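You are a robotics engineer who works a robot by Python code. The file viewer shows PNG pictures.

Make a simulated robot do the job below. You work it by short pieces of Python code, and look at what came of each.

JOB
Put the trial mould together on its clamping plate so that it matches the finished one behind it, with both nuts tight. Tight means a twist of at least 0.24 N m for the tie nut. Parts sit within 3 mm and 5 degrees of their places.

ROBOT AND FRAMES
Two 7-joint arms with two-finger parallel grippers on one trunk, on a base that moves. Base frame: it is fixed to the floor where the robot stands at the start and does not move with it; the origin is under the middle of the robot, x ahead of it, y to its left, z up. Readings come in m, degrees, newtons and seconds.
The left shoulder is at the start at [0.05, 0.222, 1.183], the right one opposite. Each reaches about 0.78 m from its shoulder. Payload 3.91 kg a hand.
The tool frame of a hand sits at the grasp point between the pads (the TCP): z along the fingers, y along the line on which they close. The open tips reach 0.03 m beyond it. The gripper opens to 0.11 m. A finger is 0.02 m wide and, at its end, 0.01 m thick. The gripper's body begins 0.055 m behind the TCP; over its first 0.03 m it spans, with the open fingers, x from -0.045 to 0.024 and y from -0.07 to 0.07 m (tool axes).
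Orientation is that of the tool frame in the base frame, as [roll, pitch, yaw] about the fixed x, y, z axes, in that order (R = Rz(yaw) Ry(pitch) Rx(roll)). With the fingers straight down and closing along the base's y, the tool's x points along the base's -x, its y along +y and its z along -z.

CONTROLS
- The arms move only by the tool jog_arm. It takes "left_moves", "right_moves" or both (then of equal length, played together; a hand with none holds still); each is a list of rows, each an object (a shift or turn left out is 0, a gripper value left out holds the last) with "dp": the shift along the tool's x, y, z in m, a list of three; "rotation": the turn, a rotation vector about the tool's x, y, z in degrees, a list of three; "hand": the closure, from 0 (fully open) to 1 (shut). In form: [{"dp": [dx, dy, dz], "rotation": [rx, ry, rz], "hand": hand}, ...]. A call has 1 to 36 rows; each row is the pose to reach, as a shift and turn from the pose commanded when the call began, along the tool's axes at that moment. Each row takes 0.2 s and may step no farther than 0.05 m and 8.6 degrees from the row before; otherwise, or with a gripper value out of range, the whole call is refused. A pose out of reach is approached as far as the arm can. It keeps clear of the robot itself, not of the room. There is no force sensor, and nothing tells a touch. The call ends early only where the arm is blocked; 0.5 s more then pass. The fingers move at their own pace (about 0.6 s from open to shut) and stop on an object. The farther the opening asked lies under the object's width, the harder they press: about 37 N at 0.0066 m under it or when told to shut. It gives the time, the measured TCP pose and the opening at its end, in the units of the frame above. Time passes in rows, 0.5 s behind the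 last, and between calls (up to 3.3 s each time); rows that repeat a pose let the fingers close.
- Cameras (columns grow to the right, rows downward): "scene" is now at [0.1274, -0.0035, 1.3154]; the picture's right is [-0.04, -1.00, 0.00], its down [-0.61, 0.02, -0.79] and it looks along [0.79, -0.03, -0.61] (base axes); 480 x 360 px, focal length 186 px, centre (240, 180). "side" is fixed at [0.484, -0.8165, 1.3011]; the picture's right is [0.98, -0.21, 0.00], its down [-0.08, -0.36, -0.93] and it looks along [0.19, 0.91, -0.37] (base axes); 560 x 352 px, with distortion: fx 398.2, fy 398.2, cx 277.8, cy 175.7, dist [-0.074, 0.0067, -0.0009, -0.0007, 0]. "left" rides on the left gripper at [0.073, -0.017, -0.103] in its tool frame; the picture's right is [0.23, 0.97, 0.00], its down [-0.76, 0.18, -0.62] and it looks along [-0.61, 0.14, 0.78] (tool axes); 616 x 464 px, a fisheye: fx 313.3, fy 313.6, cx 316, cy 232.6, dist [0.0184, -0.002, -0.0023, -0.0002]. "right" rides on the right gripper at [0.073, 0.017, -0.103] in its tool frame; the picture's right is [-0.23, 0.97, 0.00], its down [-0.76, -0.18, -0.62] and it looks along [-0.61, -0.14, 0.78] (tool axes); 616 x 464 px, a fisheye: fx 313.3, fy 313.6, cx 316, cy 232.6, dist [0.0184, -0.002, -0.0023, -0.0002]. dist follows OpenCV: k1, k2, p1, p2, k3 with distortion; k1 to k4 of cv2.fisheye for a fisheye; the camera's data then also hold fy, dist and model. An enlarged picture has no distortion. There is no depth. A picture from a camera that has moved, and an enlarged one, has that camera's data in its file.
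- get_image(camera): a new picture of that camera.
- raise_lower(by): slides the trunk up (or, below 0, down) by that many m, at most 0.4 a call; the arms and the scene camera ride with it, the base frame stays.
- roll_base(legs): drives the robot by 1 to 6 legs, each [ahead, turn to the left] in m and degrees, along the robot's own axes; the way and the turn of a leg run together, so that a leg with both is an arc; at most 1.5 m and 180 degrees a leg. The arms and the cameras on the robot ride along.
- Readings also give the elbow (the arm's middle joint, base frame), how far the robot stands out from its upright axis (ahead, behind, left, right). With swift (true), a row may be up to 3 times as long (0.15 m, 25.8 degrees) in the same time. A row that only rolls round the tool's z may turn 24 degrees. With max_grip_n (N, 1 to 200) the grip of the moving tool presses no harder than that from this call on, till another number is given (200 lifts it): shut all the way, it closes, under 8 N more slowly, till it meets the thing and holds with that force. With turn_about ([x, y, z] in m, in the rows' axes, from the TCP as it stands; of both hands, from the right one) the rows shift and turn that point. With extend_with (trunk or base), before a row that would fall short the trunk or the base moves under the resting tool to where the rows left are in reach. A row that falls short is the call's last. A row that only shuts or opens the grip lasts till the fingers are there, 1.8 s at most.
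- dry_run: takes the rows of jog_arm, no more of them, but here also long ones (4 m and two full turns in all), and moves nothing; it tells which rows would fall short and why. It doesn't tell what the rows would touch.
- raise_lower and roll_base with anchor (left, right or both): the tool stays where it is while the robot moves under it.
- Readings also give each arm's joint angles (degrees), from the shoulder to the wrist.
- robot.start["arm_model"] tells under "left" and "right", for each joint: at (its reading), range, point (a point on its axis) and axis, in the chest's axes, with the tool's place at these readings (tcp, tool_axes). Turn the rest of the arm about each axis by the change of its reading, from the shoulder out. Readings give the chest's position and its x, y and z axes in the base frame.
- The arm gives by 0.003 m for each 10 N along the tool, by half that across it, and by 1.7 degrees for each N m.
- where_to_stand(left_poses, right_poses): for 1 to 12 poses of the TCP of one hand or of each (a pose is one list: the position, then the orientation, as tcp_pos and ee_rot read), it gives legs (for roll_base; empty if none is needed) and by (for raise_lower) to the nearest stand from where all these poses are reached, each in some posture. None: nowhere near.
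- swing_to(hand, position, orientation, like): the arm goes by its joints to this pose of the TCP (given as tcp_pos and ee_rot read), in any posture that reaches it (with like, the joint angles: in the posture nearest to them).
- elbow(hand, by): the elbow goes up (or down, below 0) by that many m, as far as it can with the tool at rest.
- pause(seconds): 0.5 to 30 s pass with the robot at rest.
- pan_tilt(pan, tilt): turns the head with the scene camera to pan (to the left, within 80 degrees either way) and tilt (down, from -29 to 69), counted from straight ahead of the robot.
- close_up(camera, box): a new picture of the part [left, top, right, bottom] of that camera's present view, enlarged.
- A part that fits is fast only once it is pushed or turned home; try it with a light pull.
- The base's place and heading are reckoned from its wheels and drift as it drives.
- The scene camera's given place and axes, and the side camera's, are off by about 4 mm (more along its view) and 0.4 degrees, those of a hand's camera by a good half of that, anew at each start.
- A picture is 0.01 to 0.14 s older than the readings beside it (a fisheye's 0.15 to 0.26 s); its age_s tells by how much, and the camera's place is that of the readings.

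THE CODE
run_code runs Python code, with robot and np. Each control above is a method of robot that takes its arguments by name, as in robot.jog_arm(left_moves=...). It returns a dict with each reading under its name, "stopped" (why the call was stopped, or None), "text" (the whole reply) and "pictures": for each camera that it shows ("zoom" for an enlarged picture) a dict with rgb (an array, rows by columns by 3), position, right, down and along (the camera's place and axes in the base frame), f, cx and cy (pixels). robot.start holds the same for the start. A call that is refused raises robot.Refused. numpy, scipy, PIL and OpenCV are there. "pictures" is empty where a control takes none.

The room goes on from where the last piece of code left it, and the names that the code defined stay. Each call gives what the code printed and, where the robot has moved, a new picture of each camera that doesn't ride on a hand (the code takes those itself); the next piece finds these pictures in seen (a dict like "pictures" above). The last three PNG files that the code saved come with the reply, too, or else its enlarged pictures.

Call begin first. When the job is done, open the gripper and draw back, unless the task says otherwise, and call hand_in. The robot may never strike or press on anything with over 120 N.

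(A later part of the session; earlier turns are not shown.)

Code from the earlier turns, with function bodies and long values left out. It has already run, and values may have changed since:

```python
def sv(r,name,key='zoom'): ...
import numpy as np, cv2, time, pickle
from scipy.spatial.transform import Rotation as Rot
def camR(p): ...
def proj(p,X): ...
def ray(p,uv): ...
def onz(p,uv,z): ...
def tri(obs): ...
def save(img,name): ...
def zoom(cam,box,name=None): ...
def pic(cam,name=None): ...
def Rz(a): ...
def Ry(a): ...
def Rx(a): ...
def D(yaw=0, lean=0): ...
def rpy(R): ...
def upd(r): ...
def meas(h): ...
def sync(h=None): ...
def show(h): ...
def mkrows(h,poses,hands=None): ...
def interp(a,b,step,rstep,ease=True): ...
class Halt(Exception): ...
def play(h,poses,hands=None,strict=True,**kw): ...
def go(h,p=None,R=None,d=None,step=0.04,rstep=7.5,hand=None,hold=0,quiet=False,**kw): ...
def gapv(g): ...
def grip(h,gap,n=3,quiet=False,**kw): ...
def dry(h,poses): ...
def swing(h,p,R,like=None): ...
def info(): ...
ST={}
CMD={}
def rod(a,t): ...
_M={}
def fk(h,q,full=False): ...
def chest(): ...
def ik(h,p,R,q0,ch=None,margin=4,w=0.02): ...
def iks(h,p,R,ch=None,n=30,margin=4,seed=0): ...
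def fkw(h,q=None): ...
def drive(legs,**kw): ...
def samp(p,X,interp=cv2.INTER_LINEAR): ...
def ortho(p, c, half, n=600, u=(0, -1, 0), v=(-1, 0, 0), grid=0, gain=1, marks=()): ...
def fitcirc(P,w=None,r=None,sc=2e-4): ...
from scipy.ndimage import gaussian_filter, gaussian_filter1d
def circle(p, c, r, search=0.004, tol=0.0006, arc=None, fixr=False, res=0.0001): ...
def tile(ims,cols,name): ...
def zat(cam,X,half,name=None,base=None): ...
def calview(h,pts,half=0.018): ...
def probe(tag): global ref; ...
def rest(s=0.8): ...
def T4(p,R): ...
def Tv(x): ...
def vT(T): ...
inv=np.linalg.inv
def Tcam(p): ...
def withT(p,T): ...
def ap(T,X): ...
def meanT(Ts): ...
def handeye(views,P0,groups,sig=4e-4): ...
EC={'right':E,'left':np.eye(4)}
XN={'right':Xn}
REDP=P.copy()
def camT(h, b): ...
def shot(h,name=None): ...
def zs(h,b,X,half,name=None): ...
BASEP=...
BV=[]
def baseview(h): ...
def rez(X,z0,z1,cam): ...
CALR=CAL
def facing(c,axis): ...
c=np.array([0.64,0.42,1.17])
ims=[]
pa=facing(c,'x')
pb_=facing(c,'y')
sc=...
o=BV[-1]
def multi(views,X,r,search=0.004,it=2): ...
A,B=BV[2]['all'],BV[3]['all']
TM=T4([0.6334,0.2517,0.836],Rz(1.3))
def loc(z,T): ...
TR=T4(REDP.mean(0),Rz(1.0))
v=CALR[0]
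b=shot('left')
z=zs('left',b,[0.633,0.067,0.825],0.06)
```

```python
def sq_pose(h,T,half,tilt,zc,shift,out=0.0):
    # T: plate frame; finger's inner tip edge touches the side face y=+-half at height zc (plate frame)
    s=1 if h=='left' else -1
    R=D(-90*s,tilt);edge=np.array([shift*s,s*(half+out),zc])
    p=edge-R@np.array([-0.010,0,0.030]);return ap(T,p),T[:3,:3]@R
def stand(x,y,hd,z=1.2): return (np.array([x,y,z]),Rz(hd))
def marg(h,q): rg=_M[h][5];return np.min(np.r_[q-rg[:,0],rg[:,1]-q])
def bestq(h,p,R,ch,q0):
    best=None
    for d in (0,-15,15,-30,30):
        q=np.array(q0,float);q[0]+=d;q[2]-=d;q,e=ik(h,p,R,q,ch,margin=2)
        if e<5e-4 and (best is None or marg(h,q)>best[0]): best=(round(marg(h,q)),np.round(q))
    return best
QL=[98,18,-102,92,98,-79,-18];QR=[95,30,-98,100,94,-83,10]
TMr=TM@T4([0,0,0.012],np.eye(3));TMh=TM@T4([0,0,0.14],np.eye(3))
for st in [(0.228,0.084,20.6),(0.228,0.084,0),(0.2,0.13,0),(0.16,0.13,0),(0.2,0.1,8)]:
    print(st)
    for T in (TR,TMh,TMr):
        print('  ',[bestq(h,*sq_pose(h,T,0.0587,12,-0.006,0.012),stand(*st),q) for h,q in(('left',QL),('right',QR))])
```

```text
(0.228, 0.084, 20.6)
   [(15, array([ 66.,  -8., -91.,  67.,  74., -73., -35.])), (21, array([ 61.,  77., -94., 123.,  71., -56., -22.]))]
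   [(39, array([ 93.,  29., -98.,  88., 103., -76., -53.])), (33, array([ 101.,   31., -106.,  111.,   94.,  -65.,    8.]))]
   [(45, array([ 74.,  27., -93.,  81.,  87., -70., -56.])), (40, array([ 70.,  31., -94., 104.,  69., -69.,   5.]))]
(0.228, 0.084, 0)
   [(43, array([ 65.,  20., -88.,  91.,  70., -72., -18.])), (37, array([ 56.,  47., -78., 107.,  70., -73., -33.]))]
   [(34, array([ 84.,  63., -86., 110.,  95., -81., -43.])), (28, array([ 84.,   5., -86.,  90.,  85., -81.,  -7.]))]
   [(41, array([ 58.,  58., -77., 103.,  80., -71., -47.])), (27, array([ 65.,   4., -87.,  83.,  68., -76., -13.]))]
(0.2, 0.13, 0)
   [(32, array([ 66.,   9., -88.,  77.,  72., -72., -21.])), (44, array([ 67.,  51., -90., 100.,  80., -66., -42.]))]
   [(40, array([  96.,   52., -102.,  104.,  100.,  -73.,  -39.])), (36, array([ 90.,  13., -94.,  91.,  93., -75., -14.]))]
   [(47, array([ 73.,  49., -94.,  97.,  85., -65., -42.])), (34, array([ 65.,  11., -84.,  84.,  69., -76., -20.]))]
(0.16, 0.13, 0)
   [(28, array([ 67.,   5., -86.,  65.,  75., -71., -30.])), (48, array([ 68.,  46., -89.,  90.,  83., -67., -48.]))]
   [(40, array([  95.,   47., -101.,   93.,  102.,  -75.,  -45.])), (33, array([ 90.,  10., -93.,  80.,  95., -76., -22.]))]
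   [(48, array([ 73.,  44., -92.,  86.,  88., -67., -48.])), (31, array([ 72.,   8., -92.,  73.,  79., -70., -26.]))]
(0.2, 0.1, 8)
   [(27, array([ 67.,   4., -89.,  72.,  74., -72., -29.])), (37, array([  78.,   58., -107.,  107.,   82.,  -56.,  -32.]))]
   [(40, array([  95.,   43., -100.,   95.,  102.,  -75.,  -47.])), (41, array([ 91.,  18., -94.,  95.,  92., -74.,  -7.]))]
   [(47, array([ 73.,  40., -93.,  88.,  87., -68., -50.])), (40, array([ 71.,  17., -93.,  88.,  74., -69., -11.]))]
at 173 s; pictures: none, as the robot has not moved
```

```python
src=r'''
def C(x,y,z,r,n=None,a=(0,360)): return ('circ',np.array([x,y,z])*1e-3,r*1e-3,n or int(np.clip(r*6,24,60)),a)
def L(a,b,n=None):
    a=np.array(a,float)*1e-3;b=np.array(b,float)*1e-3;return ('line',a,b,n or int(np.clip(np.linalg.norm(b-a)/0.003,4,40)))
def Y(x,y,z0,z1,r0,r1=None,n=None): return ('cyl',np.array([x,y])*1e-3,z0*1e-3,z1*1e-3,r0*1e-3,(r0 if r1 is None else r1)*1e-3,n or int(np.clip(abs(z1-z0)/2,5,24)))
def RECT(hx,hy,z,m=2): return [L((-hx+m,s*hy,z),(hx-m,s*hy,z)) for s in(1,-1)]+[L((s*hx,-hy+m,z),(s*hx,hy-m,z)) for s in(1,-1)]
def BOX(x0,x1,y0,y1,z0,z1): return ('box',np.array([x0,y0,z0])*1e-3,np.array([x1,y1,z1])*1e-3)
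def CYL(x,y,z0,z1,r): return ('cyl',np.array([x,y])*1e-3,z0*1e-3,z1*1e-3,r*1e-3)
def psamples(prims,c):
    Xs=[];Ts=[];I=[]
    for k,p in enumerate(prims):
        if p[0]=='circ':
            a=np.radians(np.linspace(p[4][0],p[4][1],p[3],endpoint=False));X=p[1]+p[2]*np.c_[np.cos(a),np.sin(a),0*a];T=np.c_[-np.sin(a),np.cos(a),0*a]
        elif p[0]=='line':
            t=(np.arange(p[3])+0.5)/p[3];X=p[1]+t[:,None]*(p[2]-p[1]);T=np.tile((p[2]-p[1])/np.linalg.norm(p[2]-p[1]),(p[3],1))
        else:
            _,xy,z0,z1,r0,r1,n=p;d=c[:2]-xy;Dd=np.linalg.norm(d);rc=r0+(r1-r0)*(c[2]-z0)/(z1-z0)
            if abs(rc)>Dd*0.9: continue
            t=(np.arange(n)+0.5)/n;X=[];T=[]
            for s in(1,-1):
                a=np.arctan2(d[1],d[0])+s*np.arccos(rc/Dd);u=np.array([np.cos(a),np.sin(a)])
                A=np.r_[xy+r0*u,z0];B=np.r_[xy+r1*u,z1];X.append(A+t[:,None]*(B-A));T.append(np.tile((B-A)/np.linalg.norm(B-A),(n,1)))
            X=np.vstack(X);T=np.vstack(T)
        Xs.append(X);Ts.append(T);I.append(np.full(len(X),k))
    if not Xs: return np.zeros((0,3)),np.zeros((0,3)),np.zeros(0,int)
    return np.vstack(Xs),np.vstack(Ts),np.concatenate(I)
def hidden(o,X,solids,T,grow):
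    Ti=inv(T);o=ap(Ti,o);d=ap(Ti,X)-o;d=np.where(np.abs(d)<1e-9,1e-9,d);out=np.zeros(len(X),bool)
    end=1-max(0.0,2*grow)/np.linalg.norm(d,axis=1)
    for s in solids:
        if s[0]=='box':
            t1=(s[1]-grow-o)/d;t2=(s[2]+grow-o)/d;a=np.minimum(t1,t2).max(1);b=np.maximum(t1,t2).min(1)
        else:
            t1=(s[2]-min(grow,0)-o[2])/d[:,2];t2=(s[3]+min(grow,0)-o[2])/d[:,2];e=o[:2]-s[1]
            A=(d[:,:2]**2).sum(1);B=d[:,:2]@e;Cc=e@e-(s[4]+grow)**2;q=B*B-A*Cc;sq=np.sqrt(np.maximum(q,0))
            a=np.maximum(np.minimum(t1,t2),(-B-sq)/A);b=np.where(q>0,np.minimum(np.maximum(t1,t2),(-B+sq)/A),-1)
        out|=(a<b)&(a<end)&(b>0)
    return out
def handsolids(gap):
    g=gap*500;S=[BOX(-24,24,-58,58,-103,-55),BOX(-45,-24,-30,30,-92,-56),CYL(0,0,-240,-103,35)]
    S+=[BOX(-10,10,g,g+10,0,30),BOX(-10,10,-g-10,-g,0,30),BOX(-10,10,g,g+14,-44,0),BOX(-10,10,-g-14,-g,-44,0),BOX(-13,13,g,g+16,-62,-42),BOX(-13,13,-g-16,-g,-62,-42)]
    return S
def view(h):
    b=shot(h);v=dict(h=h,b=b,T=Tcam(b),zs=[],hands={k:(T4(*meas(k)),ST[k+'_finger_gap']) for k in('left','right')},cmd=T4(*CMD[h]) if h in CMD else None)
    v['sig']=np.r_[[7e-4]*3,[np.radians(0.12)]*3] if h in EC else np.r_[[5e-3]*3,[np.radians(0.5)]*3]
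    return v
def addz(v,X,half):
    uv=proj(v['b'],X)[0];H,W=v['b']['rgb'].shape[:2]
    if not(3<uv[0]<W-3 and 3<uv[1]<H-3): return None
    try: z=zs(v['h'],v['b'],X,half)
    except robot.Refused as e: print('zoom refused',e); return None
    v['zs'].append(z);return z
def grads(z):
    if '_g' not in z:
        im=gaussian_filter(np.sqrt(z['rgb'].astype(np.float32)+5),(1.0,1.0,0));gy,gx=np.gradient(im,axis=(0,1));z['_g']=(gx.astype(np.float32),gy.astype(np.float32))
    return z['_g']
def gat(z,P,N):
    gx,gy=grads(z);sh=P.shape[:-1];mx=(P[...,0]-0.5).reshape(sh[0],-1).astype(np.float32);my=(P[...,1]-0.5).reshape(sh[0],-1).astype(np.float32)
    return cv2.remap(gx,mx,my,cv2.INTER_LINEAR).reshape(*sh,3)*N[...,0:1]+cv2.remap(gy,mx,my,cv2.INTER_LINEAR).reshape(*sh,3)*N[...,1:2]
def visible(v,body,bodies):
    o=v['T'][:3,3];Xl,Tl,I=psamples(body['prims'],ap(inv(body['T']),o))
    if len(Xl)==0: return Xl,Tl,I
    X=ap(body['T'],Xl);hid=np.zeros(len(X),bool)
    for b2 in bodies:
        if b2.get('solids'): hid|=hidden(o,X,b2['solids'],b2['T'],-4e-4 if b2 is body else b2.get('grow',3e-4))
    for k,(Th,gap) in v['hands'].items():
        if k==v['h']: Th=v['T']@inv(XN[k]@EC[k])
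        hid|=hidden(o,X,handsolids(gap),Th,0.001 if k==v['h'] else 0.002)
    return Xl[~hid],Tl[~hid],I[~hid]
def match(v,body,bodies,shift,tol):
    Xl,Tl,I=visible(v,body,bodies);out=[]
    if len(Xl)==0: return out
    X=ap(body['T'],Xl);Tw=Tl@body['T'][:3,:3].T;used=np.zeros(len(X),bool);dep=np.linalg.norm(X-v['T'][:3,3],axis=1)
    front=(X-v['T'][:3,3])@v['T'][:3,2]>0.01
    for z in sorted(v['zs'],key=lambda z:-z['f']):
        grads(z);zz=withT(z,v['T']);uv=proj(zz,X);H,W=z['rgb'].shape[:2]
        m=front&~used&(uv[:,0]>10)&(uv[:,0]<W-10)&(uv[:,1]>10)&(uv[:,1]<H-10)
        if m.sum()<6: continue
        used|=m;u=uv[m];t=proj(zz,X[m]+Tw[m]*1e-4)-u;t/=np.linalg.norm(t,axis=1)[:,None];n=np.c_[-t[:,1],t[:,0]]
        k=z['f']/np.median((X[m]-v['T'][:3,3])@v['T'][:3,2]);S=shift*k;tl=max(tol*k,2.0)
        s=np.arange(-np.ceil(S*1.42+tl+2),np.ceil(S*1.42+tl+2)+0.01,0.5)
        G=0
        for a in(-2,0,2): G=G+gat(z,u[:,None]+s[None,:,None]*n[:,None]+a*t[:,None],n[:,None])
        G=np.linalg.norm(G,axis=2)/3;off=np.zeros(len(u))
        if shift>0:
            Gs=gaussian_filter1d(np.minimum(G,0.3),max(1.5,k*2e-4*2),axis=1);g=np.arange(-S,S+0.01,max(1,S/20));gx,gy=np.meshgrid(g,g);sh=np.c_[gx.ravel(),gy.ravel()]
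            j=np.clip(np.round((n@sh.T-s[0])*2).astype(int),0,len(s)-1);sc=np.take_along_axis(Gs,j,1).sum(0)*(1-0.1*(sh**2).sum(1)/S**2);off=n@sh[np.argmax(sc)]
        pk=np.zeros_like(G,bool);pk[:,1:-1]=(G[:,1:-1]>=G[:,:-2])&(G[:,1:-1]>G[:,2:]);dd=(s[None]-off[:,None])/tl
        sc=np.sqrt(G)*np.exp(-0.7*dd**2)*pk*(np.abs(dd)<1.3)*(G>0.025);j=sc.argmax(1);ok=sc.max(1)>0;r=np.arange(len(u));j=np.clip(j,1,len(s)-2)
        a,b,c=G[r,j-1],G[r,j],G[r,j+1];e=s[j]+0.25*(a-c)/np.minimum(a-2*b+c,-1e-9)*ok
        out.append(dict(z=z,Xl=Xl[m][ok],e=(u+n*e[:,None])[ok],n=n[ok],I=I[m][ok],k=k,tot=int(m.sum())))
    return out
def fit(views,bodies,sched=((0.004,8e-4),(0.001,6e-4),(0,4e-4)),verbose=True):
    for v in views: v.setdefault('T0',v['T'].copy())
    for b in bodies: b['T0']=b['T'].copy()
    fb=[b for b in bodies if b.get('sig') is not None];nv=len(views)
    sig=np.concatenate([v['sig'] for v in views]+[np.r_[np.array(b['sig'][:3])*1e-3,np.radians(b['sig'][3:])] for b in fb]);x=np.zeros(len(sig))
    def setx(x):
        y=x*sig
        for i,v in enumerate(views): v['T']=v['T0']@Tv(y[6*i:6*i+6])
        for i,b in enumerate(fb): b['T']=b['T0']@Tv(y[6*(nv+i):6*(nv+i)+6])
    setx(x)
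    for shift,tol in sched:
        Ms=[(v,b,m) for v in views for b in bodies if b.get('prims') for m in match(v,b,bodies,shift,tol) if len(m['I'])]
        for v,b,m in Ms: m['w']=1/np.sqrt(np.maximum(np.bincount(m['I'])[m['I']]/6,1))
        def res():
            R=[]
            for v,b,m in Ms:
                c=ap(inv(v['T'])@b['T'],m['Xl']);z=m['z'];uv=c[:,:2]/c[:,2:]*z['f']+[z['cx'],z['cy']];R.append(((uv-m['e'])*m['n']).sum(1)/m['k'])
            return R
        if not Ms: print('no edges');return
        w0=np.concatenate([m['w']/max(1e-4,0.35/m['k']) for _,_,m in Ms])
        for it in range(7):
            setx(x);r=np.concatenate(res());sc=max(tol*0.4,[3e-3,2e-3,1e-3,5e-4,0,0,0][it]*(shift>0));w=w0/np.sqrt(1+(r/sc)**2)
            J=np.zeros((len(r),len(x)))
            for j in range(len(x)):
                xx=x.copy();hh=1e-6/sig[j];xx[j]+=hh;setx(xx);J[:,j]=(np.concatenate(res())-r)/hh
            J*=w[:,None];H=J.T@J+np.eye(len(x));x=x-np.linalg.solve(H,J.T@(r*w)+x)
        setx(x)
    sd=np.sqrt(np.diag(inv(H)))*sig;R=res()
    for i,b in enumerate(fb): s=sd[6*(nv+i):6*(nv+i)+6];b['sd']=np.r_[s[:3]*1e3,np.degrees(s[3:])]
    for v in views: v['M']=[(b,m,r) for (v2,b,m),r in zip(Ms,R) if v2 is v]
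    for b in bodies:
        rr=[(m,r) for (_,b2,m),r in zip(Ms,R) if b2 is b];b['q']=(sum(int((np.abs(r)<2.5e-4).sum()) for m,r in rr),sum(m['tot'] for m,r in rr))
    if verbose:
        for i,v in enumerate(views):
            print('  view',v['h'],'shift',np.round((v['T'][:3,3]-v['T0'][:3,3])*1e3,1),'rot %.2f'%np.degrees(np.linalg.norm((x*sig)[6*i+3:6*i+6])),{b['name']:'%d/%d'%(sum(int((np.abs(r)<2.5e-4).sum()) for b2,m,r in v['M'] if b2 is b),sum(m['tot'] for b2,m,r in v['M'] if b2 is b)) for b in bodies if b.get('prims')})
        for b in fb: print('  body',b['name'],pstr(b['T']),'sd',np.round(b['sd'],2))
def pstr(T): return 'pos %s rot %s'%(np.round(T[:3,3]*1e3,2),np.round(rpy(T[:3,:3]),2))
def overlay(v,bodies,z,size=None,gain=1.25):
    im=np.clip(z['rgb']*gain,0,255).astype(np.uint8).copy();zz=withT(z,v['T'])
    for b in bodies:
        if not b.get('prims'): continue
        Xl,_,_=visible(v,b,bodies)
        if len(Xl):
            for u in proj(zz,ap(b['T'],Xl))-0.5:
                if abs(u).max()<3000: cv2.circle(im,(int(u[0]*16),int(u[1]*16)),18,(0,255,255) if b['name']=='base' else (255,0,255),-1,cv2.LINE_AA,4)
    return im if size is None else cv2.resize(im,(size,int(size*im.shape[0]/im.shape[1])),interpolation=cv2.INTER_AREA)
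def overlays(views,bodies,name='a.png',cols=3,size=460): tile([overlay(v,bodies,z,size) for v in views for z in v['zs']],cols,name)
def body(name,T,model,sig=None,**kw): return dict(name=name,T=np.array(T,float),prims=model[0],solids=model[1],sig=sig,**kw)
'''
open('h6.py','w').write(src); exec(src)
def basemodel(hg=74,hr=105,hd=11.5,rg=5,rr=5):
    P=[];S=[BOX(-78,78,-123,123,-16,0)]
    for s in(1,-1):
        P+=[C(s*56,0,hg,3.2),Y(s*56,0,3,hg-4,rg),C(s*58,-s*80,hr,4.0),Y(s*58,-s*80,3,hr-24,rr),C(s*58,s*80,hd,3.2)]
        S+=[CYL(s*56,0,0,hg-2,rg),CYL(s*58,-s*80,0,hr-1,rr),CYL(s*58,s*80,0,hd-2,5)]
    return P,S
vs=[]
for o in BV:
    v=dict(h=o['h'],b=o['b'],T=Tcam(o['b']),zs=[o[k] for k in o if k not in('b','h')],hands={o['h']:(None,0.11)},sig=np.r_[[7e-4]*3,[np.radians(0.12)]*3]);vs.append(v)
t0=time.time();Bm=body('base',TM,basemodel(),[3,3,3,0.01,0.01,2]);fit(vs,[Bm]);print(time.time()-t0)
def primres(views,b):
    for k,p in enumerate(b['prims']):
        r=np.concatenate([r[m['I']==k] for v in views for b2,m,r in v['M'] if b2 is b]+[np.zeros(0)])
        if len(r): print(k,p[0],np.round(p[1]*1e3),len(r),'med %.2f mad %.2f'%(np.median(r)*1e3,np.median(np.abs(r))*1e3))
primres(vs,Bm)
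overlays(vs[2:3],[Bm],'a.png')
```

```text
view right shift [-0.1 -0.1  0.3] rot 0.09 {'base': '219/242'}
  view right shift [-0.5  0.7  0.5] rot 0.17 {'base': '197/234'}
  view left shift [ 0.5 -0.1 -0.6] rot 0.14 {'base': '203/264'}
  view left shift [ 0.2 -0.4 -0.3] rot 0.13 {'base': '205/304'}
  body base pos [632.46 251.45 837.49] rot [-0.   -0.    1.19] sd [0.36 0.36 0.35 0.01 0.01 0.06]
1.641178846359253
0 circ [56.  0. 74.] 92 med 0.03 mad 0.19
1 cyl [56.  0.] 181 med 0.00 mad 0.04
2 circ [ 58. -80. 105.] 48 med 0.03 mad 0.03
3 cyl [ 58. -80.] 81 med 0.02 mad 0.12
4 circ [58. 80. 12.] 48 med 0.05 mad 0.20
5 circ [-56.   0.  74.] 92 med 0.05 mad 0.21
6 cyl [-56.   0.] 192 med -0.01 mad 0.04
7 circ [-58.  80. 105.] 84 med 0.04 mad 0.04
8 cyl [-58.  80.] 120 med -0.00 mad 0.04
9 circ [-58. -80.  12.] 56 med 0.06 mad 0.23
at 173 s; pictures: a.png
```

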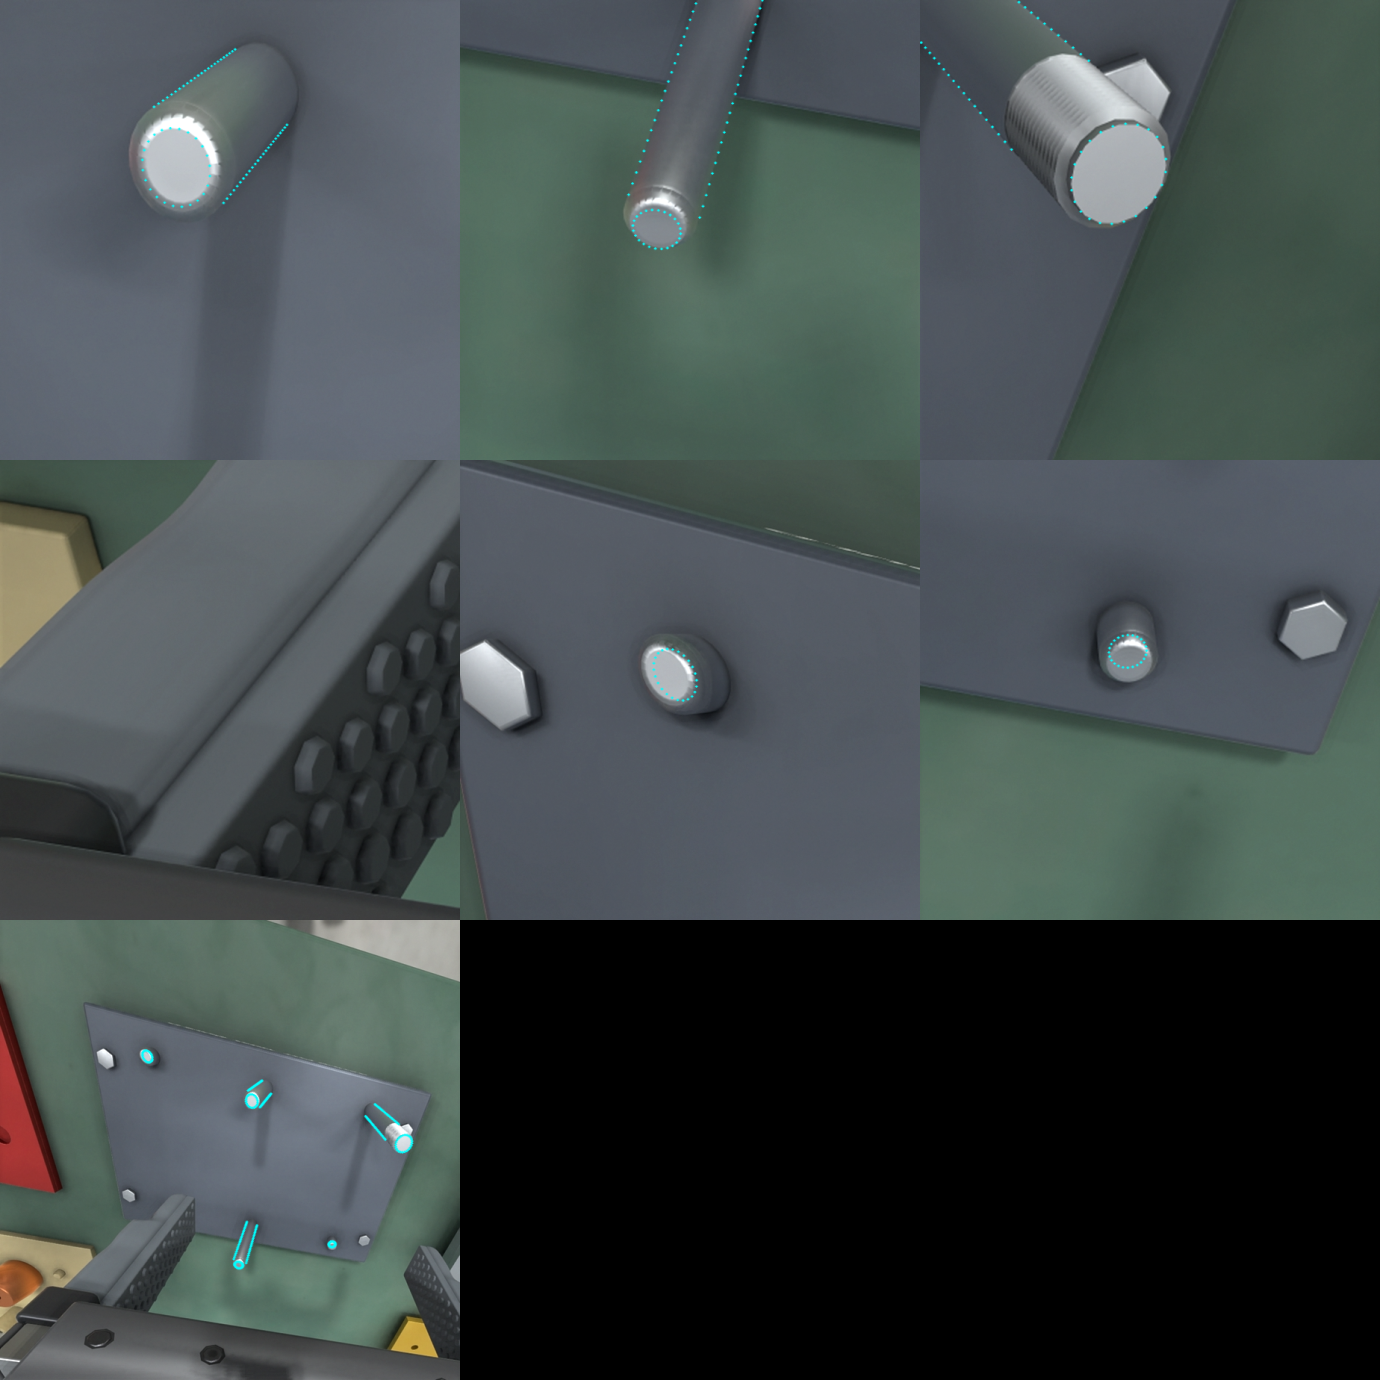

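```python
def Tt(x,y,z): return T4(np.array([x,y,z])*1e-3,np.eye(3))
core=([p for p in basemodel()[0] if p[0]=='cyl' or p[2]>0.0035],basemodel()[1])
Bm=body('base',Bm['T'],core,[3,3,3,0.01,0.01,2]);fit(vs,[Bm],verbose=False);TM=Bm['T'];print(pstr(TM))
Bm['sig']=None
feats=[body('g',TM@Tt(0,0,74),([C(56,0,0,3.0),C(-56,0,0,3.0)],[]),[.01,.01,2,.01,.01,.01]),body('d',TM@Tt(0,0,12),([C(58,80,0,3.0),C(-58,-80,0,3.0)],[]),[.01,.01,2,.01,.01,.01])]
fit(vs,[Bm]+feats,sched=((0.001,5e-4),(0,3e-4)),verbose=False)
for f in feats: print(f['name'],pstr(inv(TM)@f['T']),f['q']);primres(vs,f)
ims=[]
for v in vs:
    for z in v['zs']:
        for X in ([-0.05,-0.114,0.0],[0.05,0.114,0],[-0.05,0.114,0],[0.05,-0.114,0]):
            zl=loc(withT(z,v['T']),TM);uv=proj(zl,X)[0]
            if 30<uv[0]<590 and 30<uv[1]<590 and z['f']>1000: ims.append(ortho(zl,np.r_[X[:2],0.003],0.015,n=400,grid=0.005))
for v in vs[2:]:
    ims.append(ortho(loc(withT(v['zs'][-1],v['T']),TM),[0.06,0.11,0],0.03,n=400,grid=0.005,gain=1.5));ims.append(ortho(loc(withT(v['zs'][-1],v['T']),TM),[-0.06,-0.11,0],0.03,n=400,grid=0.005,gain=1.5))
tile(ims,4,'a.png')
```

```text
pos [632.42 251.4  837.3 ] rot [-0.   -0.    1.17]
g pos [ 0.  -0.  73.2] rot [ 0. -0. -0.] (151, 192)
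0 circ [56.  0.  0.] 89 med -0.04 mad 0.10
1 circ [-56.   0.   0.] 90 med -0.10 mad 0.10
d pos [ 0.    0.   12.84] rot [ 0. -0.  0.] (75, 138)
0 circ [58. 80.  0.] 51 med -0.07 mad 0.12
1 circ [-58. -80.   0.] 50 med -0.05 mad 0.15
at 173 s; pictures: a.png
```

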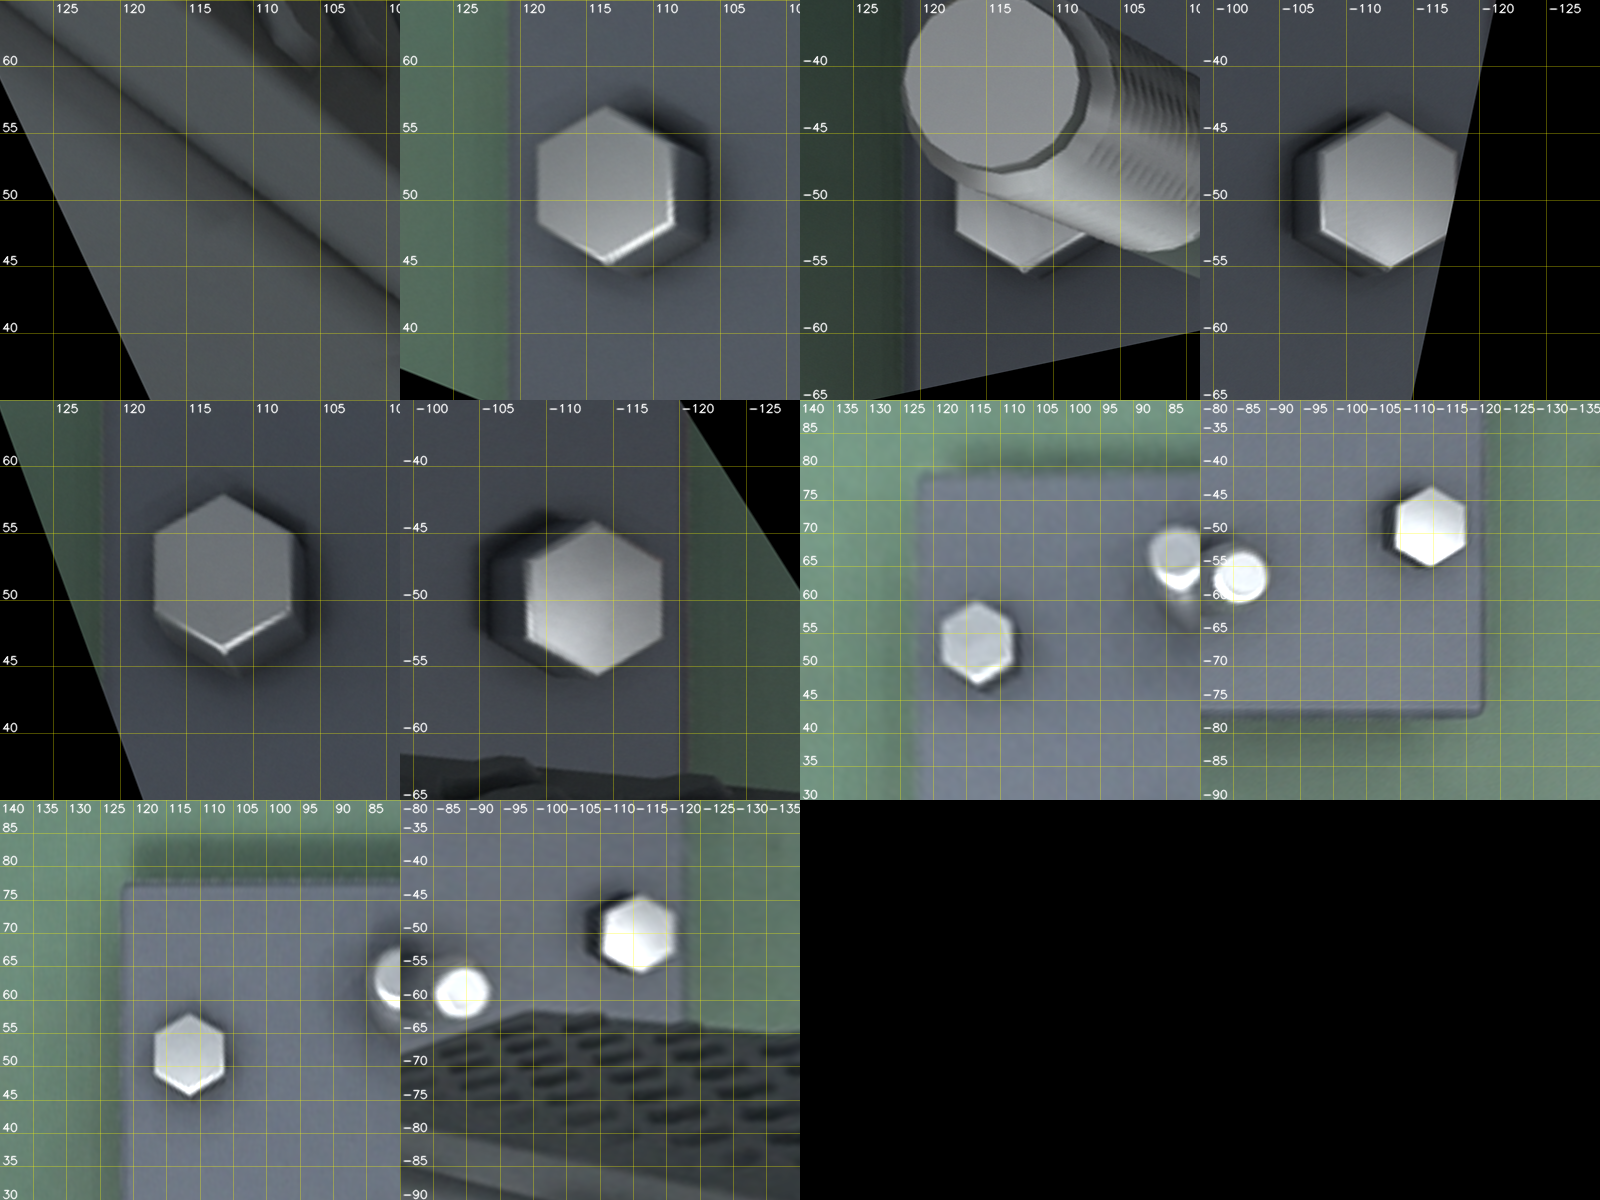

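```python
def HEX(x,y,z,R=5.85):
    V=[(x+R*np.cos(a),y+R*np.sin(a),z) for a in np.radians(np.arange(0,420,60))];V=np.array(V)
    return [L(V[i]*0.88+V[i+1]*0.12,V[i]*0.12+V[i+1]*0.88,4) for i in range(6)]
TM=TM@Tt(0,0,1)
def basemodel(hb=4,bolts=True):
    P=[];S=[BOX(-76,76,-120,120,-17,0)]
    for s in(1,-1):
        P+=[C(s*56,0,72.1,3.05,16),Y(s*56,0,2,68,5),C(s*58,-s*80,104,4.0),Y(s*58,-s*80,2,80,5),C(s*58,s*80,11.9,3.05,12),Y(s*58,s*80,1,9,5)]
        S+=[CYL(s*56,0,0,70.5,5),CYL(s*58,-s*80,0,103,5),CYL(s*58,s*80,0,10.5,5)]
        if bolts: P+=HEX(50,s*112,hb)+HEX(-50,s*112,hb)
    return P,S
Bm=body('base',TM,basemodel(bolts=False))
f=body('bolts',TM@Tt(0,0,4.5),(sum([HEX(a,b,0) for a in(50,-50) for b in(112,-112)],[]),[]),[.01,.01,2,.01,.01,.01])
f2=body('outline',TM,(RECT(76,120,0),[]),[.01,.01,2,.01,.01,.01])
fit(vs,[Bm,f,f2],sched=((0.001,5e-4),(0,3e-4)),verbose=False);print(pstr(inv(TM)@f['T']),f['q'],pstr(inv(TM)@f2['T']),f2['q']);primres(vs,f2)
def redmodel():
    P=[C(s*56,0,0,5.6) for s in(1,-1)]+[C(a*28,b*30,0,7.55) for a in(1,-1) for b in(1,-1)]+RECT(72.5,58.6,0)
    return P,[BOX(-72.5,72.5,-58.6,58.6,-12,0)]
rv=[dict(h='right',b=c['b'],T=Tcam(c['b'])@EC['right'],zs=[z for z in c['zs'] if z is not None],hands={'right':(None,0.11)},sig=vs[0]['sig']) for c in CALR[:8:2]]
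Rd=body('red',TR,redmodel(),[2,2,2,0.01,0.01,2]);fit(rv,[Rd]);primres(rv,Rd);TR=Rd['T']
```

```text
pos [ 0.01 -0.    4.41] rot [ 0. -0.  0.] (119, 223) pos [ 0.   -0.    2.46] rot [ 0.   -0.01 -0.  ] (173, 348)
0 line [-74. 120.   0.] 74 med 0.82 mad 0.87
1 line [ -74. -120.    0.] 68 med -0.24 mad 0.26
2 line [  76. -118.    0.] 91 med -0.04 mad 0.04
3 line [ -76. -118.    0.] 90 med 0.06 mad 0.24
  view right shift [ 0.2  0.1 -0. ] rot 0.18 {'red': '296/335'}
  view right shift [ 0.5  0.1 -0.4] rot 0.06 {'red': '272/295'}
  view right shift [-0.4  0.7 -0.4] rot 0.15 {'red': '293/320'}
  view right shift [-0.3 -0.9  0.7] rot 0.25 {'red': '283/316'}
  body red pos [632.92   8.59 831.62] rot [-0.    0.    0.94] sd [0.36 0.37 0.35 0.01 0.01 0.06]
0 circ [56.  0.  0.] 132 med 0.06 mad 0.11
1 circ [-56.   0.   0.] 132 med -0.08 mad 0.13
2 circ [28. 30.  0.] 180 med 0.07 mad 0.11
3 circ [ 28. -30.   0.] 180 med 0.06 mad 0.10
4 circ [-28.  30.   0.] 180 med 0.01 mad 0.09
5 circ [-28. -30.   0.] 180 med -0.02 mad 0.09
6 line [-70.  59.   0.] 90 med 0.02 mad 0.03
7 line [-70. -59.   0.] 42 med -0.07 mad 0.09
8 line [ 72. -57.   0.] 84 med -0.06 mad 0.06
9 line [-72. -57.   0.] 66 med 0.01 mad 0.02
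at 173 s; pictures: none, as the robot has not moved
```

```python
src=r'''
def PT(T): return T[:3,3].copy(),T[:3,:3].copy()
def play2(PL,PR,hl=None,hr=None,strict=True,**kw):
    for i in range(0,len(PL),36):
        a,b=PL[i:i+36],PR[i:i+36]
        r=upd(robot.jog_arm(left_moves=mkrows('left',a,None if hl is None else [hl]*len(a)),right_moves=mkrows('right',b,None if hr is None else [hr]*len(b)),**kw))
        if r['stopped']:
            print('STOPPED',r['text']);LAST['cmd']=(dict(CMD),a,b);sync()
            if strict: raise Halt(r['stopped'])
            return r
        CMD['left']=a[-1];CMD['right']=b[-1]
    return r
LAST={}
def svals(n):
    if n<2: return np.array([1.])
    w=np.array([0.4]+[1.]*n+[0.4]) if n<4 else np.array([0.3,0.7]+[1.]*(n-1)+[0.7,0.3]);return np.cumsum(w)/w.sum()
def lerp(a,b,t): return a[0]+(b[0]-a[0])*t,a[1]@Rot.from_rotvec(Rot.from_matrix(a[1].T@b[1]).as_rotvec()*t).as_matrix()
def nsteps(a,b,step,rstep): return int(max(1,np.ceil(max(np.linalg.norm(b[0]-a[0])/step,np.degrees(Rot.from_matrix(a[1].T@b[1]).magnitude())/rstep)-1e-6)))
def go2(l,r,step=0.03,rstep=7,quiet=False,**kw):
    l=CMD['left'] if l is None else (np.array(l[0],float),l[1]);r=CMD['right'] if r is None else (np.array(r[0],float),r[1])
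    s=svals(max(nsteps(CMD['left'],l,step,rstep),nsteps(CMD['right'],r,step,rstep)))
    o=play2([lerp(CMD['left'],l,t) for t in s],[lerp(CMD['right'],r,t) for t in s],**kw)
    if not quiet: show('left');show('right')
    return o
def carry(Ta,Tb,step=0.008,rstep=1.5,quiet=False,**kw):
    # both hands move rigidly with the frame from Ta to Tb
    a,b=PT(Ta),PT(Tb);s=svals(nsteps(a,b,step,rstep));G={h:inv(Ta)@T4(*CMD[h]) for h in CMD}
    o=play2(*[[PT(T4(*lerp(a,b,t))@G[h]) for t in s] for h in('left','right')],**kw)
    if not quiet: show('left');show('right')
    return o
def dry2(ls,rs): return robot.dry_run(left_moves=mkrows('left',ls),right_moves=mkrows('right',rs))['text']
def truepose(v): return v['T']@inv(XN[v['h']]@EC[v['h']])
def terr(v):
    T=truepose(v);c=v['cmd'];return np.round((T[:3,3]-c[:3,3])*1e3,1),np.round(Rot.from_matrix(T[:3,:3]@c[:3,:3].T).as_rotvec(degrees=True),2)
def adopt(v,k=1.0): CMD[v['h']]=lerp(CMD[v['h']],PT(truepose(v)),k)
def W(d): return T4(np.array(d,float),np.eye(3))
'''
open('h7.py','w').write(src); exec(src)
def basemodel():
    P=[];S=[BOX(-76,76,-120,120,-17,0)]
    for s in(1,-1):
        P+=[C(s*56,0,72.1,3.05,16),Y(s*56,0,2,68,5),C(s*58,-s*80,104,4.0),Y(s*58,-s*80,2,80,5),C(s*58,s*80,11.9,3.05,12),Y(s*58,s*80,1,9,5)]
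        S+=[CYL(s*56,0,0,70.5,5),CYL(s*58,-s*80,0,103,5),CYL(s*58,s*80,0,10.5,5)]
        P+=HEX(50,s*112,4.4)+HEX(-50,s*112,4.4)
    return P,S
def sqp(T,half,tilt,zc,shift,out): return [sq_pose(h,T,half,tilt,zc,shift,out) for h in('left','right')]
l1,r1=sqp(W([0,0,0.16])@TR,0.0586,10,-0.006,0.012,0.012)
l2,r2=sqp(W([0,0,0.04])@TR,0.0586,10,-0.006,0.012,0.004)
l3,r3=sqp(TR,0.0586,10,-0.006,0.012,-0.004)
print(l1,r1)
print(dry('right',[r1]))
go('right',*r1,hand=gapv(0.05))
print(dry2([l1,l2,l3],[r1,r2,r3]))
```

```text
(array([0.6435, 0.0944, 1.0134]), array([[-0.0162,  0.9999,  0.0028],
       [ 0.9847,  0.0165, -0.1737],
       [-0.1737, -0.    , -0.9848]])) (array([ 0.6223, -0.0773,  1.0134]), array([[ 0.0162, -0.9999, -0.0029],
       [-0.9847, -0.0165,  0.1736],
       [-0.1736,  0.    , -0.9848]]))
every row is in reach
right t=176 pos [ 0.6223 -0.0783  1.0136] meas-cmd mm [-0.  -1.   0.2] rot [ 0.   -0.1   0.24] gap 0.0499 q [95.6, 86.7, -96.1, 133.2, 93.9, -80.2, -24.3] stopped None
every row is in reach
at 176 s; pictures: scene, side
```

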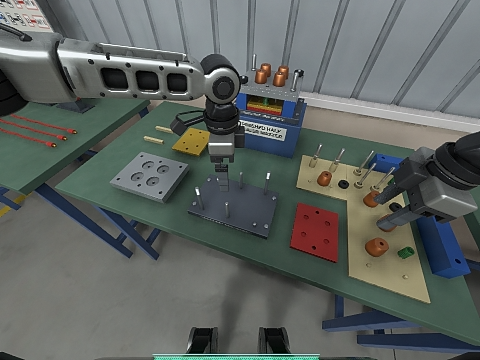

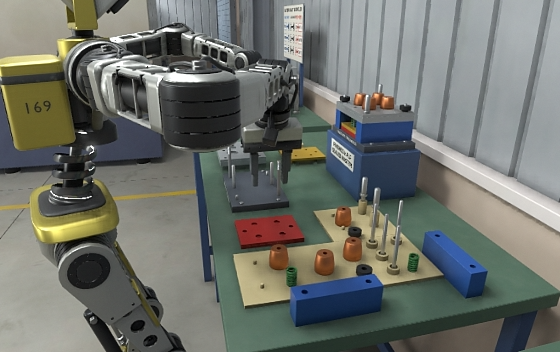

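```python
go('left',*l1,hand=gapv(0.05))
go2(l2,r2);rest();info()
def platev(h,T,pts,half=0.02,wide=0.08):
    v=view(h)
    for X in pts: 
        X=ap(T,np.array(X)*1e-3);uv=proj(v['b'],X)[0]
        if not hidden(v['T'][:3,3],X[None],handsolids(ST[h+'_finger_gap'])[:3],truepose(v),0)[0]: addz(v,X,half)
    if wide: addz(v,T[:3,3],wide)
    return v
RP=[(56,0,0),(-56,0,0),(28,30,0),(-28,30,0),(28,-30,0),(-28,-30,0)]
vs=[platev(h,TR,RP) for h in('left','right')]
Rd=body('red',TR,redmodel(),[.5,.5,.5,0.01,0.01,.2]);fit(vs,[Rd])
for v in vs: print(v['h'],terr(v))
tile([v['b']['rgb'] for v in vs]+[overlay(v,[Rd],v['zs'][-1]) for v in vs],2,'a.png')
z=zoom('side',[215,180,325,255],'b.png')
```

```text
left t=179 pos [0.6442 0.0936 1.0134] meas-cmd mm [ 0.7 -0.8 -0. ] rot [ 0.01 -0.2  -0.01] gap 0.0506 q [94.1, -5.4, -95.0, 76.9, 99.8, -76.8, -28.5] stopped None
left t=181 pos [0.6439 0.0865 0.8938] meas-cmd mm [0.3 0.1 0.4] rot [ 0.01 -0.2  -0.01] gap 0.0506 q [81.7, -8.6, -104.0, 70.8, 91.4, -66.6, -30.4] stopped None
right t=181 pos [ 0.6226 -0.0695  0.8937] meas-cmd mm [ 0.4 -0.2  0.3] rot [ 0.   -0.1   0.24] gap 0.0499 q [79.1, 79.8, -105.9, 127.3, 75.3, -60.9, -21.0] stopped None
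{'robot x, y, heading': [0.2258, 0.0857, 20.5], 'chest position': [0.2288, 0.0852, 1.2024], 'trunk travel left (down, up)': [-0.443, 0.039], 'stands out': [0.456, 0.293, 0.293, 0.576], 'head pan, tilt': [0.1, 50.1], 'left_elbow': [0.4898, 0.3526, 1.1566], 'right_elbow': [0.519, -0.3505, 1.184]}
  view left shift [ 0.   0.1 -0.2] rot 0.05 {'red': '180/207'}
  view right shift [ 0.1  0.3 -0.6] rot 0.17 {'red': '182/198'}
  body red pos [632.85   8.38 832.05] rot [-0.    0.    1.05] sd [0.36 0.35 0.36 0.01 0.01 0.08]
left (array([-0.3,  1.1, -0.1]), array([ 0.06, -0.14,  0.03]))
right (array([ 0.8,  1.1, -0.3]), array([ 0.16, -0.15,  0.17]))
at 182 s; pictures: scene, side, a.png, b.png
```

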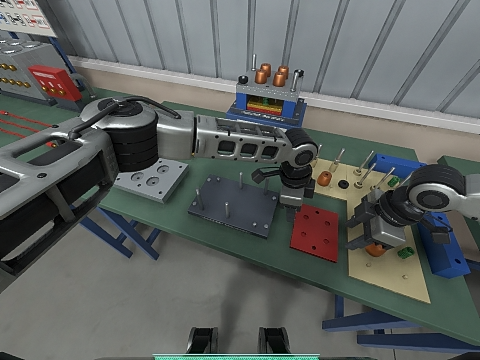

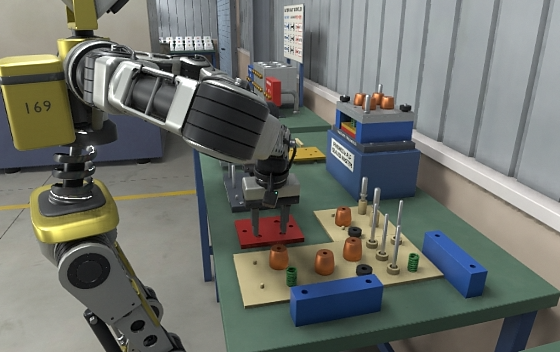

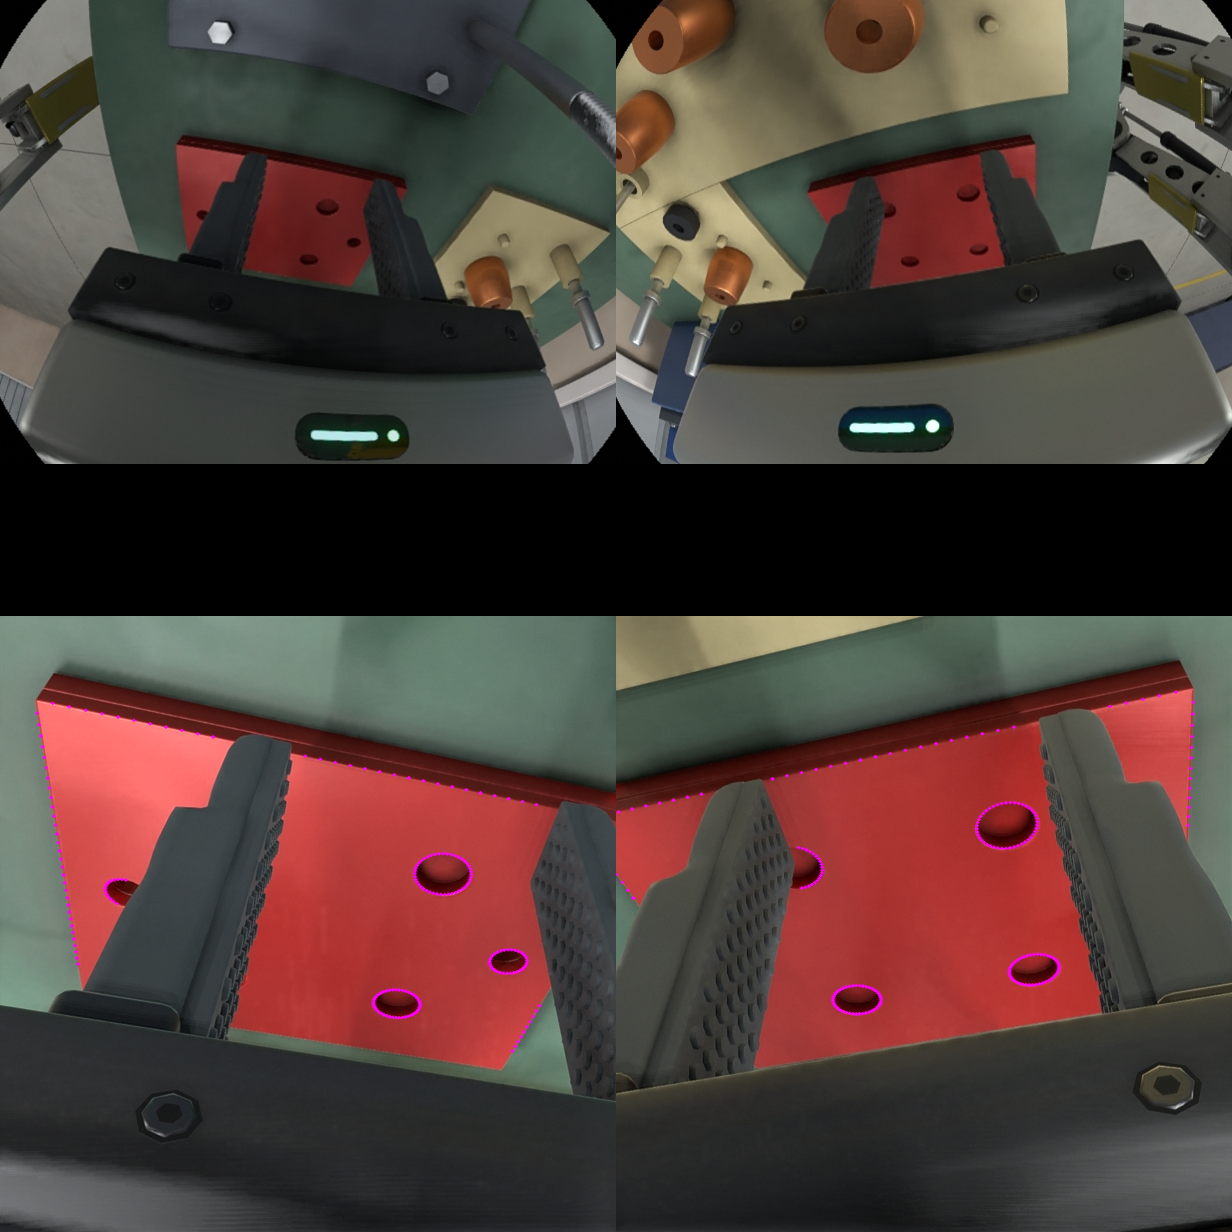

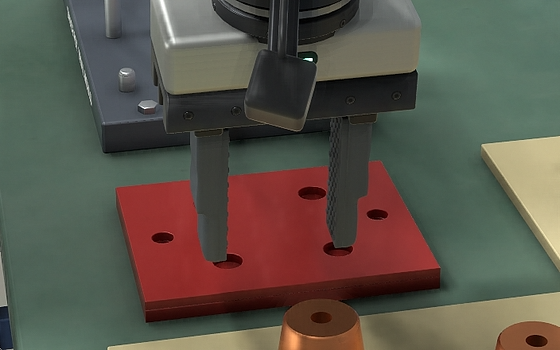

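```python
for v in vs: adopt(v,0.8)
TR=Rd['T']
go2(*sqp(W([0,0,0.012])@TR,0.0586,10,-0.0065,0.012,0.003),step=0.015,quiet=True)
go2(*sqp(TR,0.0586,10,-0.0065,0.012,0.003),step=0.005);rest()
def edgepos(v,T):
    return np.round(ap(inv(T)@truepose(v),[[-0.01,0.03,0.03],[-0.01,-0.03,0.03]])*1e3,1).tolist()
def redlook(T,sig=[1,1,1,.3,.3,.5],name='a.png'):
    global vs,Rd
    vs=[platev(h,T,RP) for h in('left','right')]
    Rd=body('red',T,redmodel(),sig);fit(vs,[Rd])
    for v in vs: print(v['h'],terr(v),edgepos(v,Rd['T']))
    if name: tile([overlay(v,[Rd],v['zs'][-1]) for v in vs],2,name)
redlook(TR,[.5,.5,.5,0.01,0.01,.2])
z=zoom('side',[225,195,319,255],'b.png')
```

```text
left t=184 pos [0.6448 0.0848 0.8532] meas-cmd mm [ 1.4 -0.4 -0.2] rot [ 0.11 -0.2  -0.12] gap 0.0506 q [76.1, -10.6, -106.6, 65.4, 88.4, -63.3, -32.7] stopped None
right t=184 pos [ 0.621  -0.0715  0.8529] meas-cmd mm [-1.3 -3.  -0.5] rot [ 0.   -0.    0.15] gap 0.0499 q [73.2, 76.3, -108.6, 122.6, 69.5, -54.1, -19.5] stopped None
  view left shift [-0.2 -0.2 -0.1] rot 0.13 {'red': '77/83'}
  view right shift [ 0.2  0.5 -0.2] rot 0.10 {'red': '92/97'}
  body red pos [632.9    8.19 832.22] rot [-0.    0.    0.97] sd [0.37 0.36 0.36 0.01 0.01 0.1 ]
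left (array([ 0.4, -0. , -0.8]), array([ 0.02, -0.08, -0.03])) [[42.3, 61.8, -7.4], [-17.7, 61.8, -7.5]]
right (array([-0.5, -1.1, -0.1]), array([ 0.15, -0.15,  0.05])) [[-42.5, -62.5, -6.8], [17.5, -62.3, -6.6]]
at 185 s; pictures: scene, side, a.png, b.png
```

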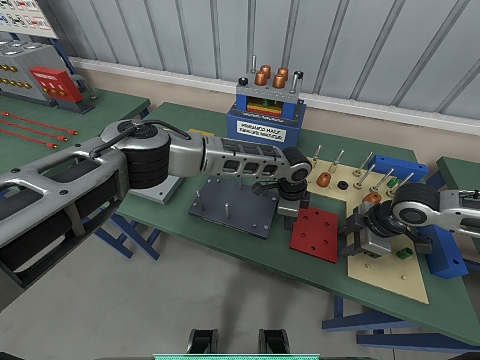

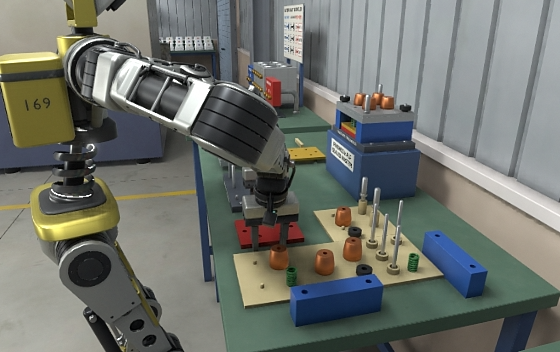

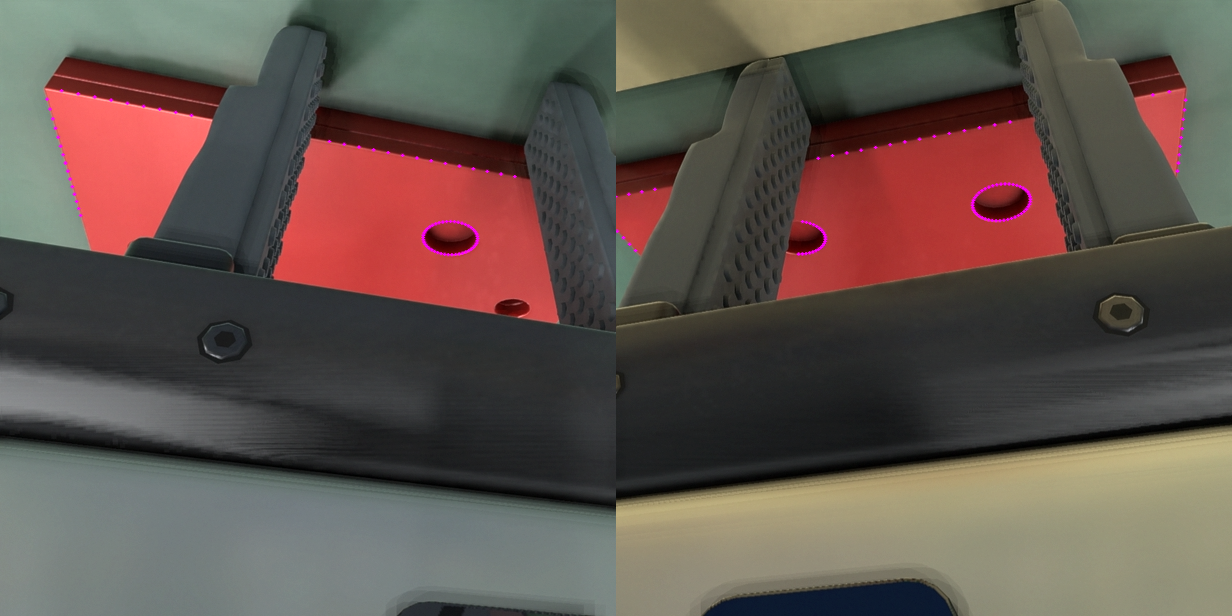

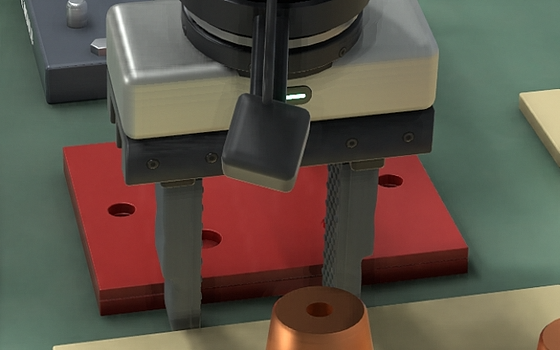

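```python
go2(*sqp(TR,0.0586,10,-0.0065,0.012,0.0),step=0.0015,quiet=True)
go2(*sqp(TR,0.0586,10,-0.0065,0.012,-0.004),step=0.0015);rest()
redlook(TR,[1,1,.5,0.1,0.1,.5])
```

```text
left t=187 pos [0.6453 0.0814 0.8531] meas-cmd mm [ 1.7  3.2 -0.3] rot [ 0.61 -0.09 -0.13] gap 0.0506 q [76.0, -11.7, -106.6, 64.1, 88.4, -63.9, -32.9] stopped None
right t=187 pos [ 0.6229 -0.067   0.8525] meas-cmd mm [ 0.8 -5.5 -0.9] rot [-0.6   0.09 -0.13] gap 0.0499 q [73.1, 74.9, -108.3, 122.3, 69.1, -55.0, -18.1] stopped None
  view left shift [-0.  -1.  -0.6] rot 0.06 {'red': '81/85'}
  view right shift [0.2 1.  0.2] rot 0.12 {'red': '97/101'}
  body red pos [632.51   8.36 832.26] rot [-0.01  0.01  0.89] sd [0.48 0.46 0.36 0.08 0.07 0.11]
left (array([ 1.8,  3.4, -0.6]), array([ 0.61, -0.06, -0.12])) [[44.0, 58.3, -7.4], [-16.0, 58.3, -7.5]]
right (array([ 0.4, -3.4, -1.1]), array([-0.56, -0.02, -0.13])) [[-41.1, -58.3, -8.0], [18.9, -58.3, -8.0]]
at 188 s; pictures: scene, side, a.png
```

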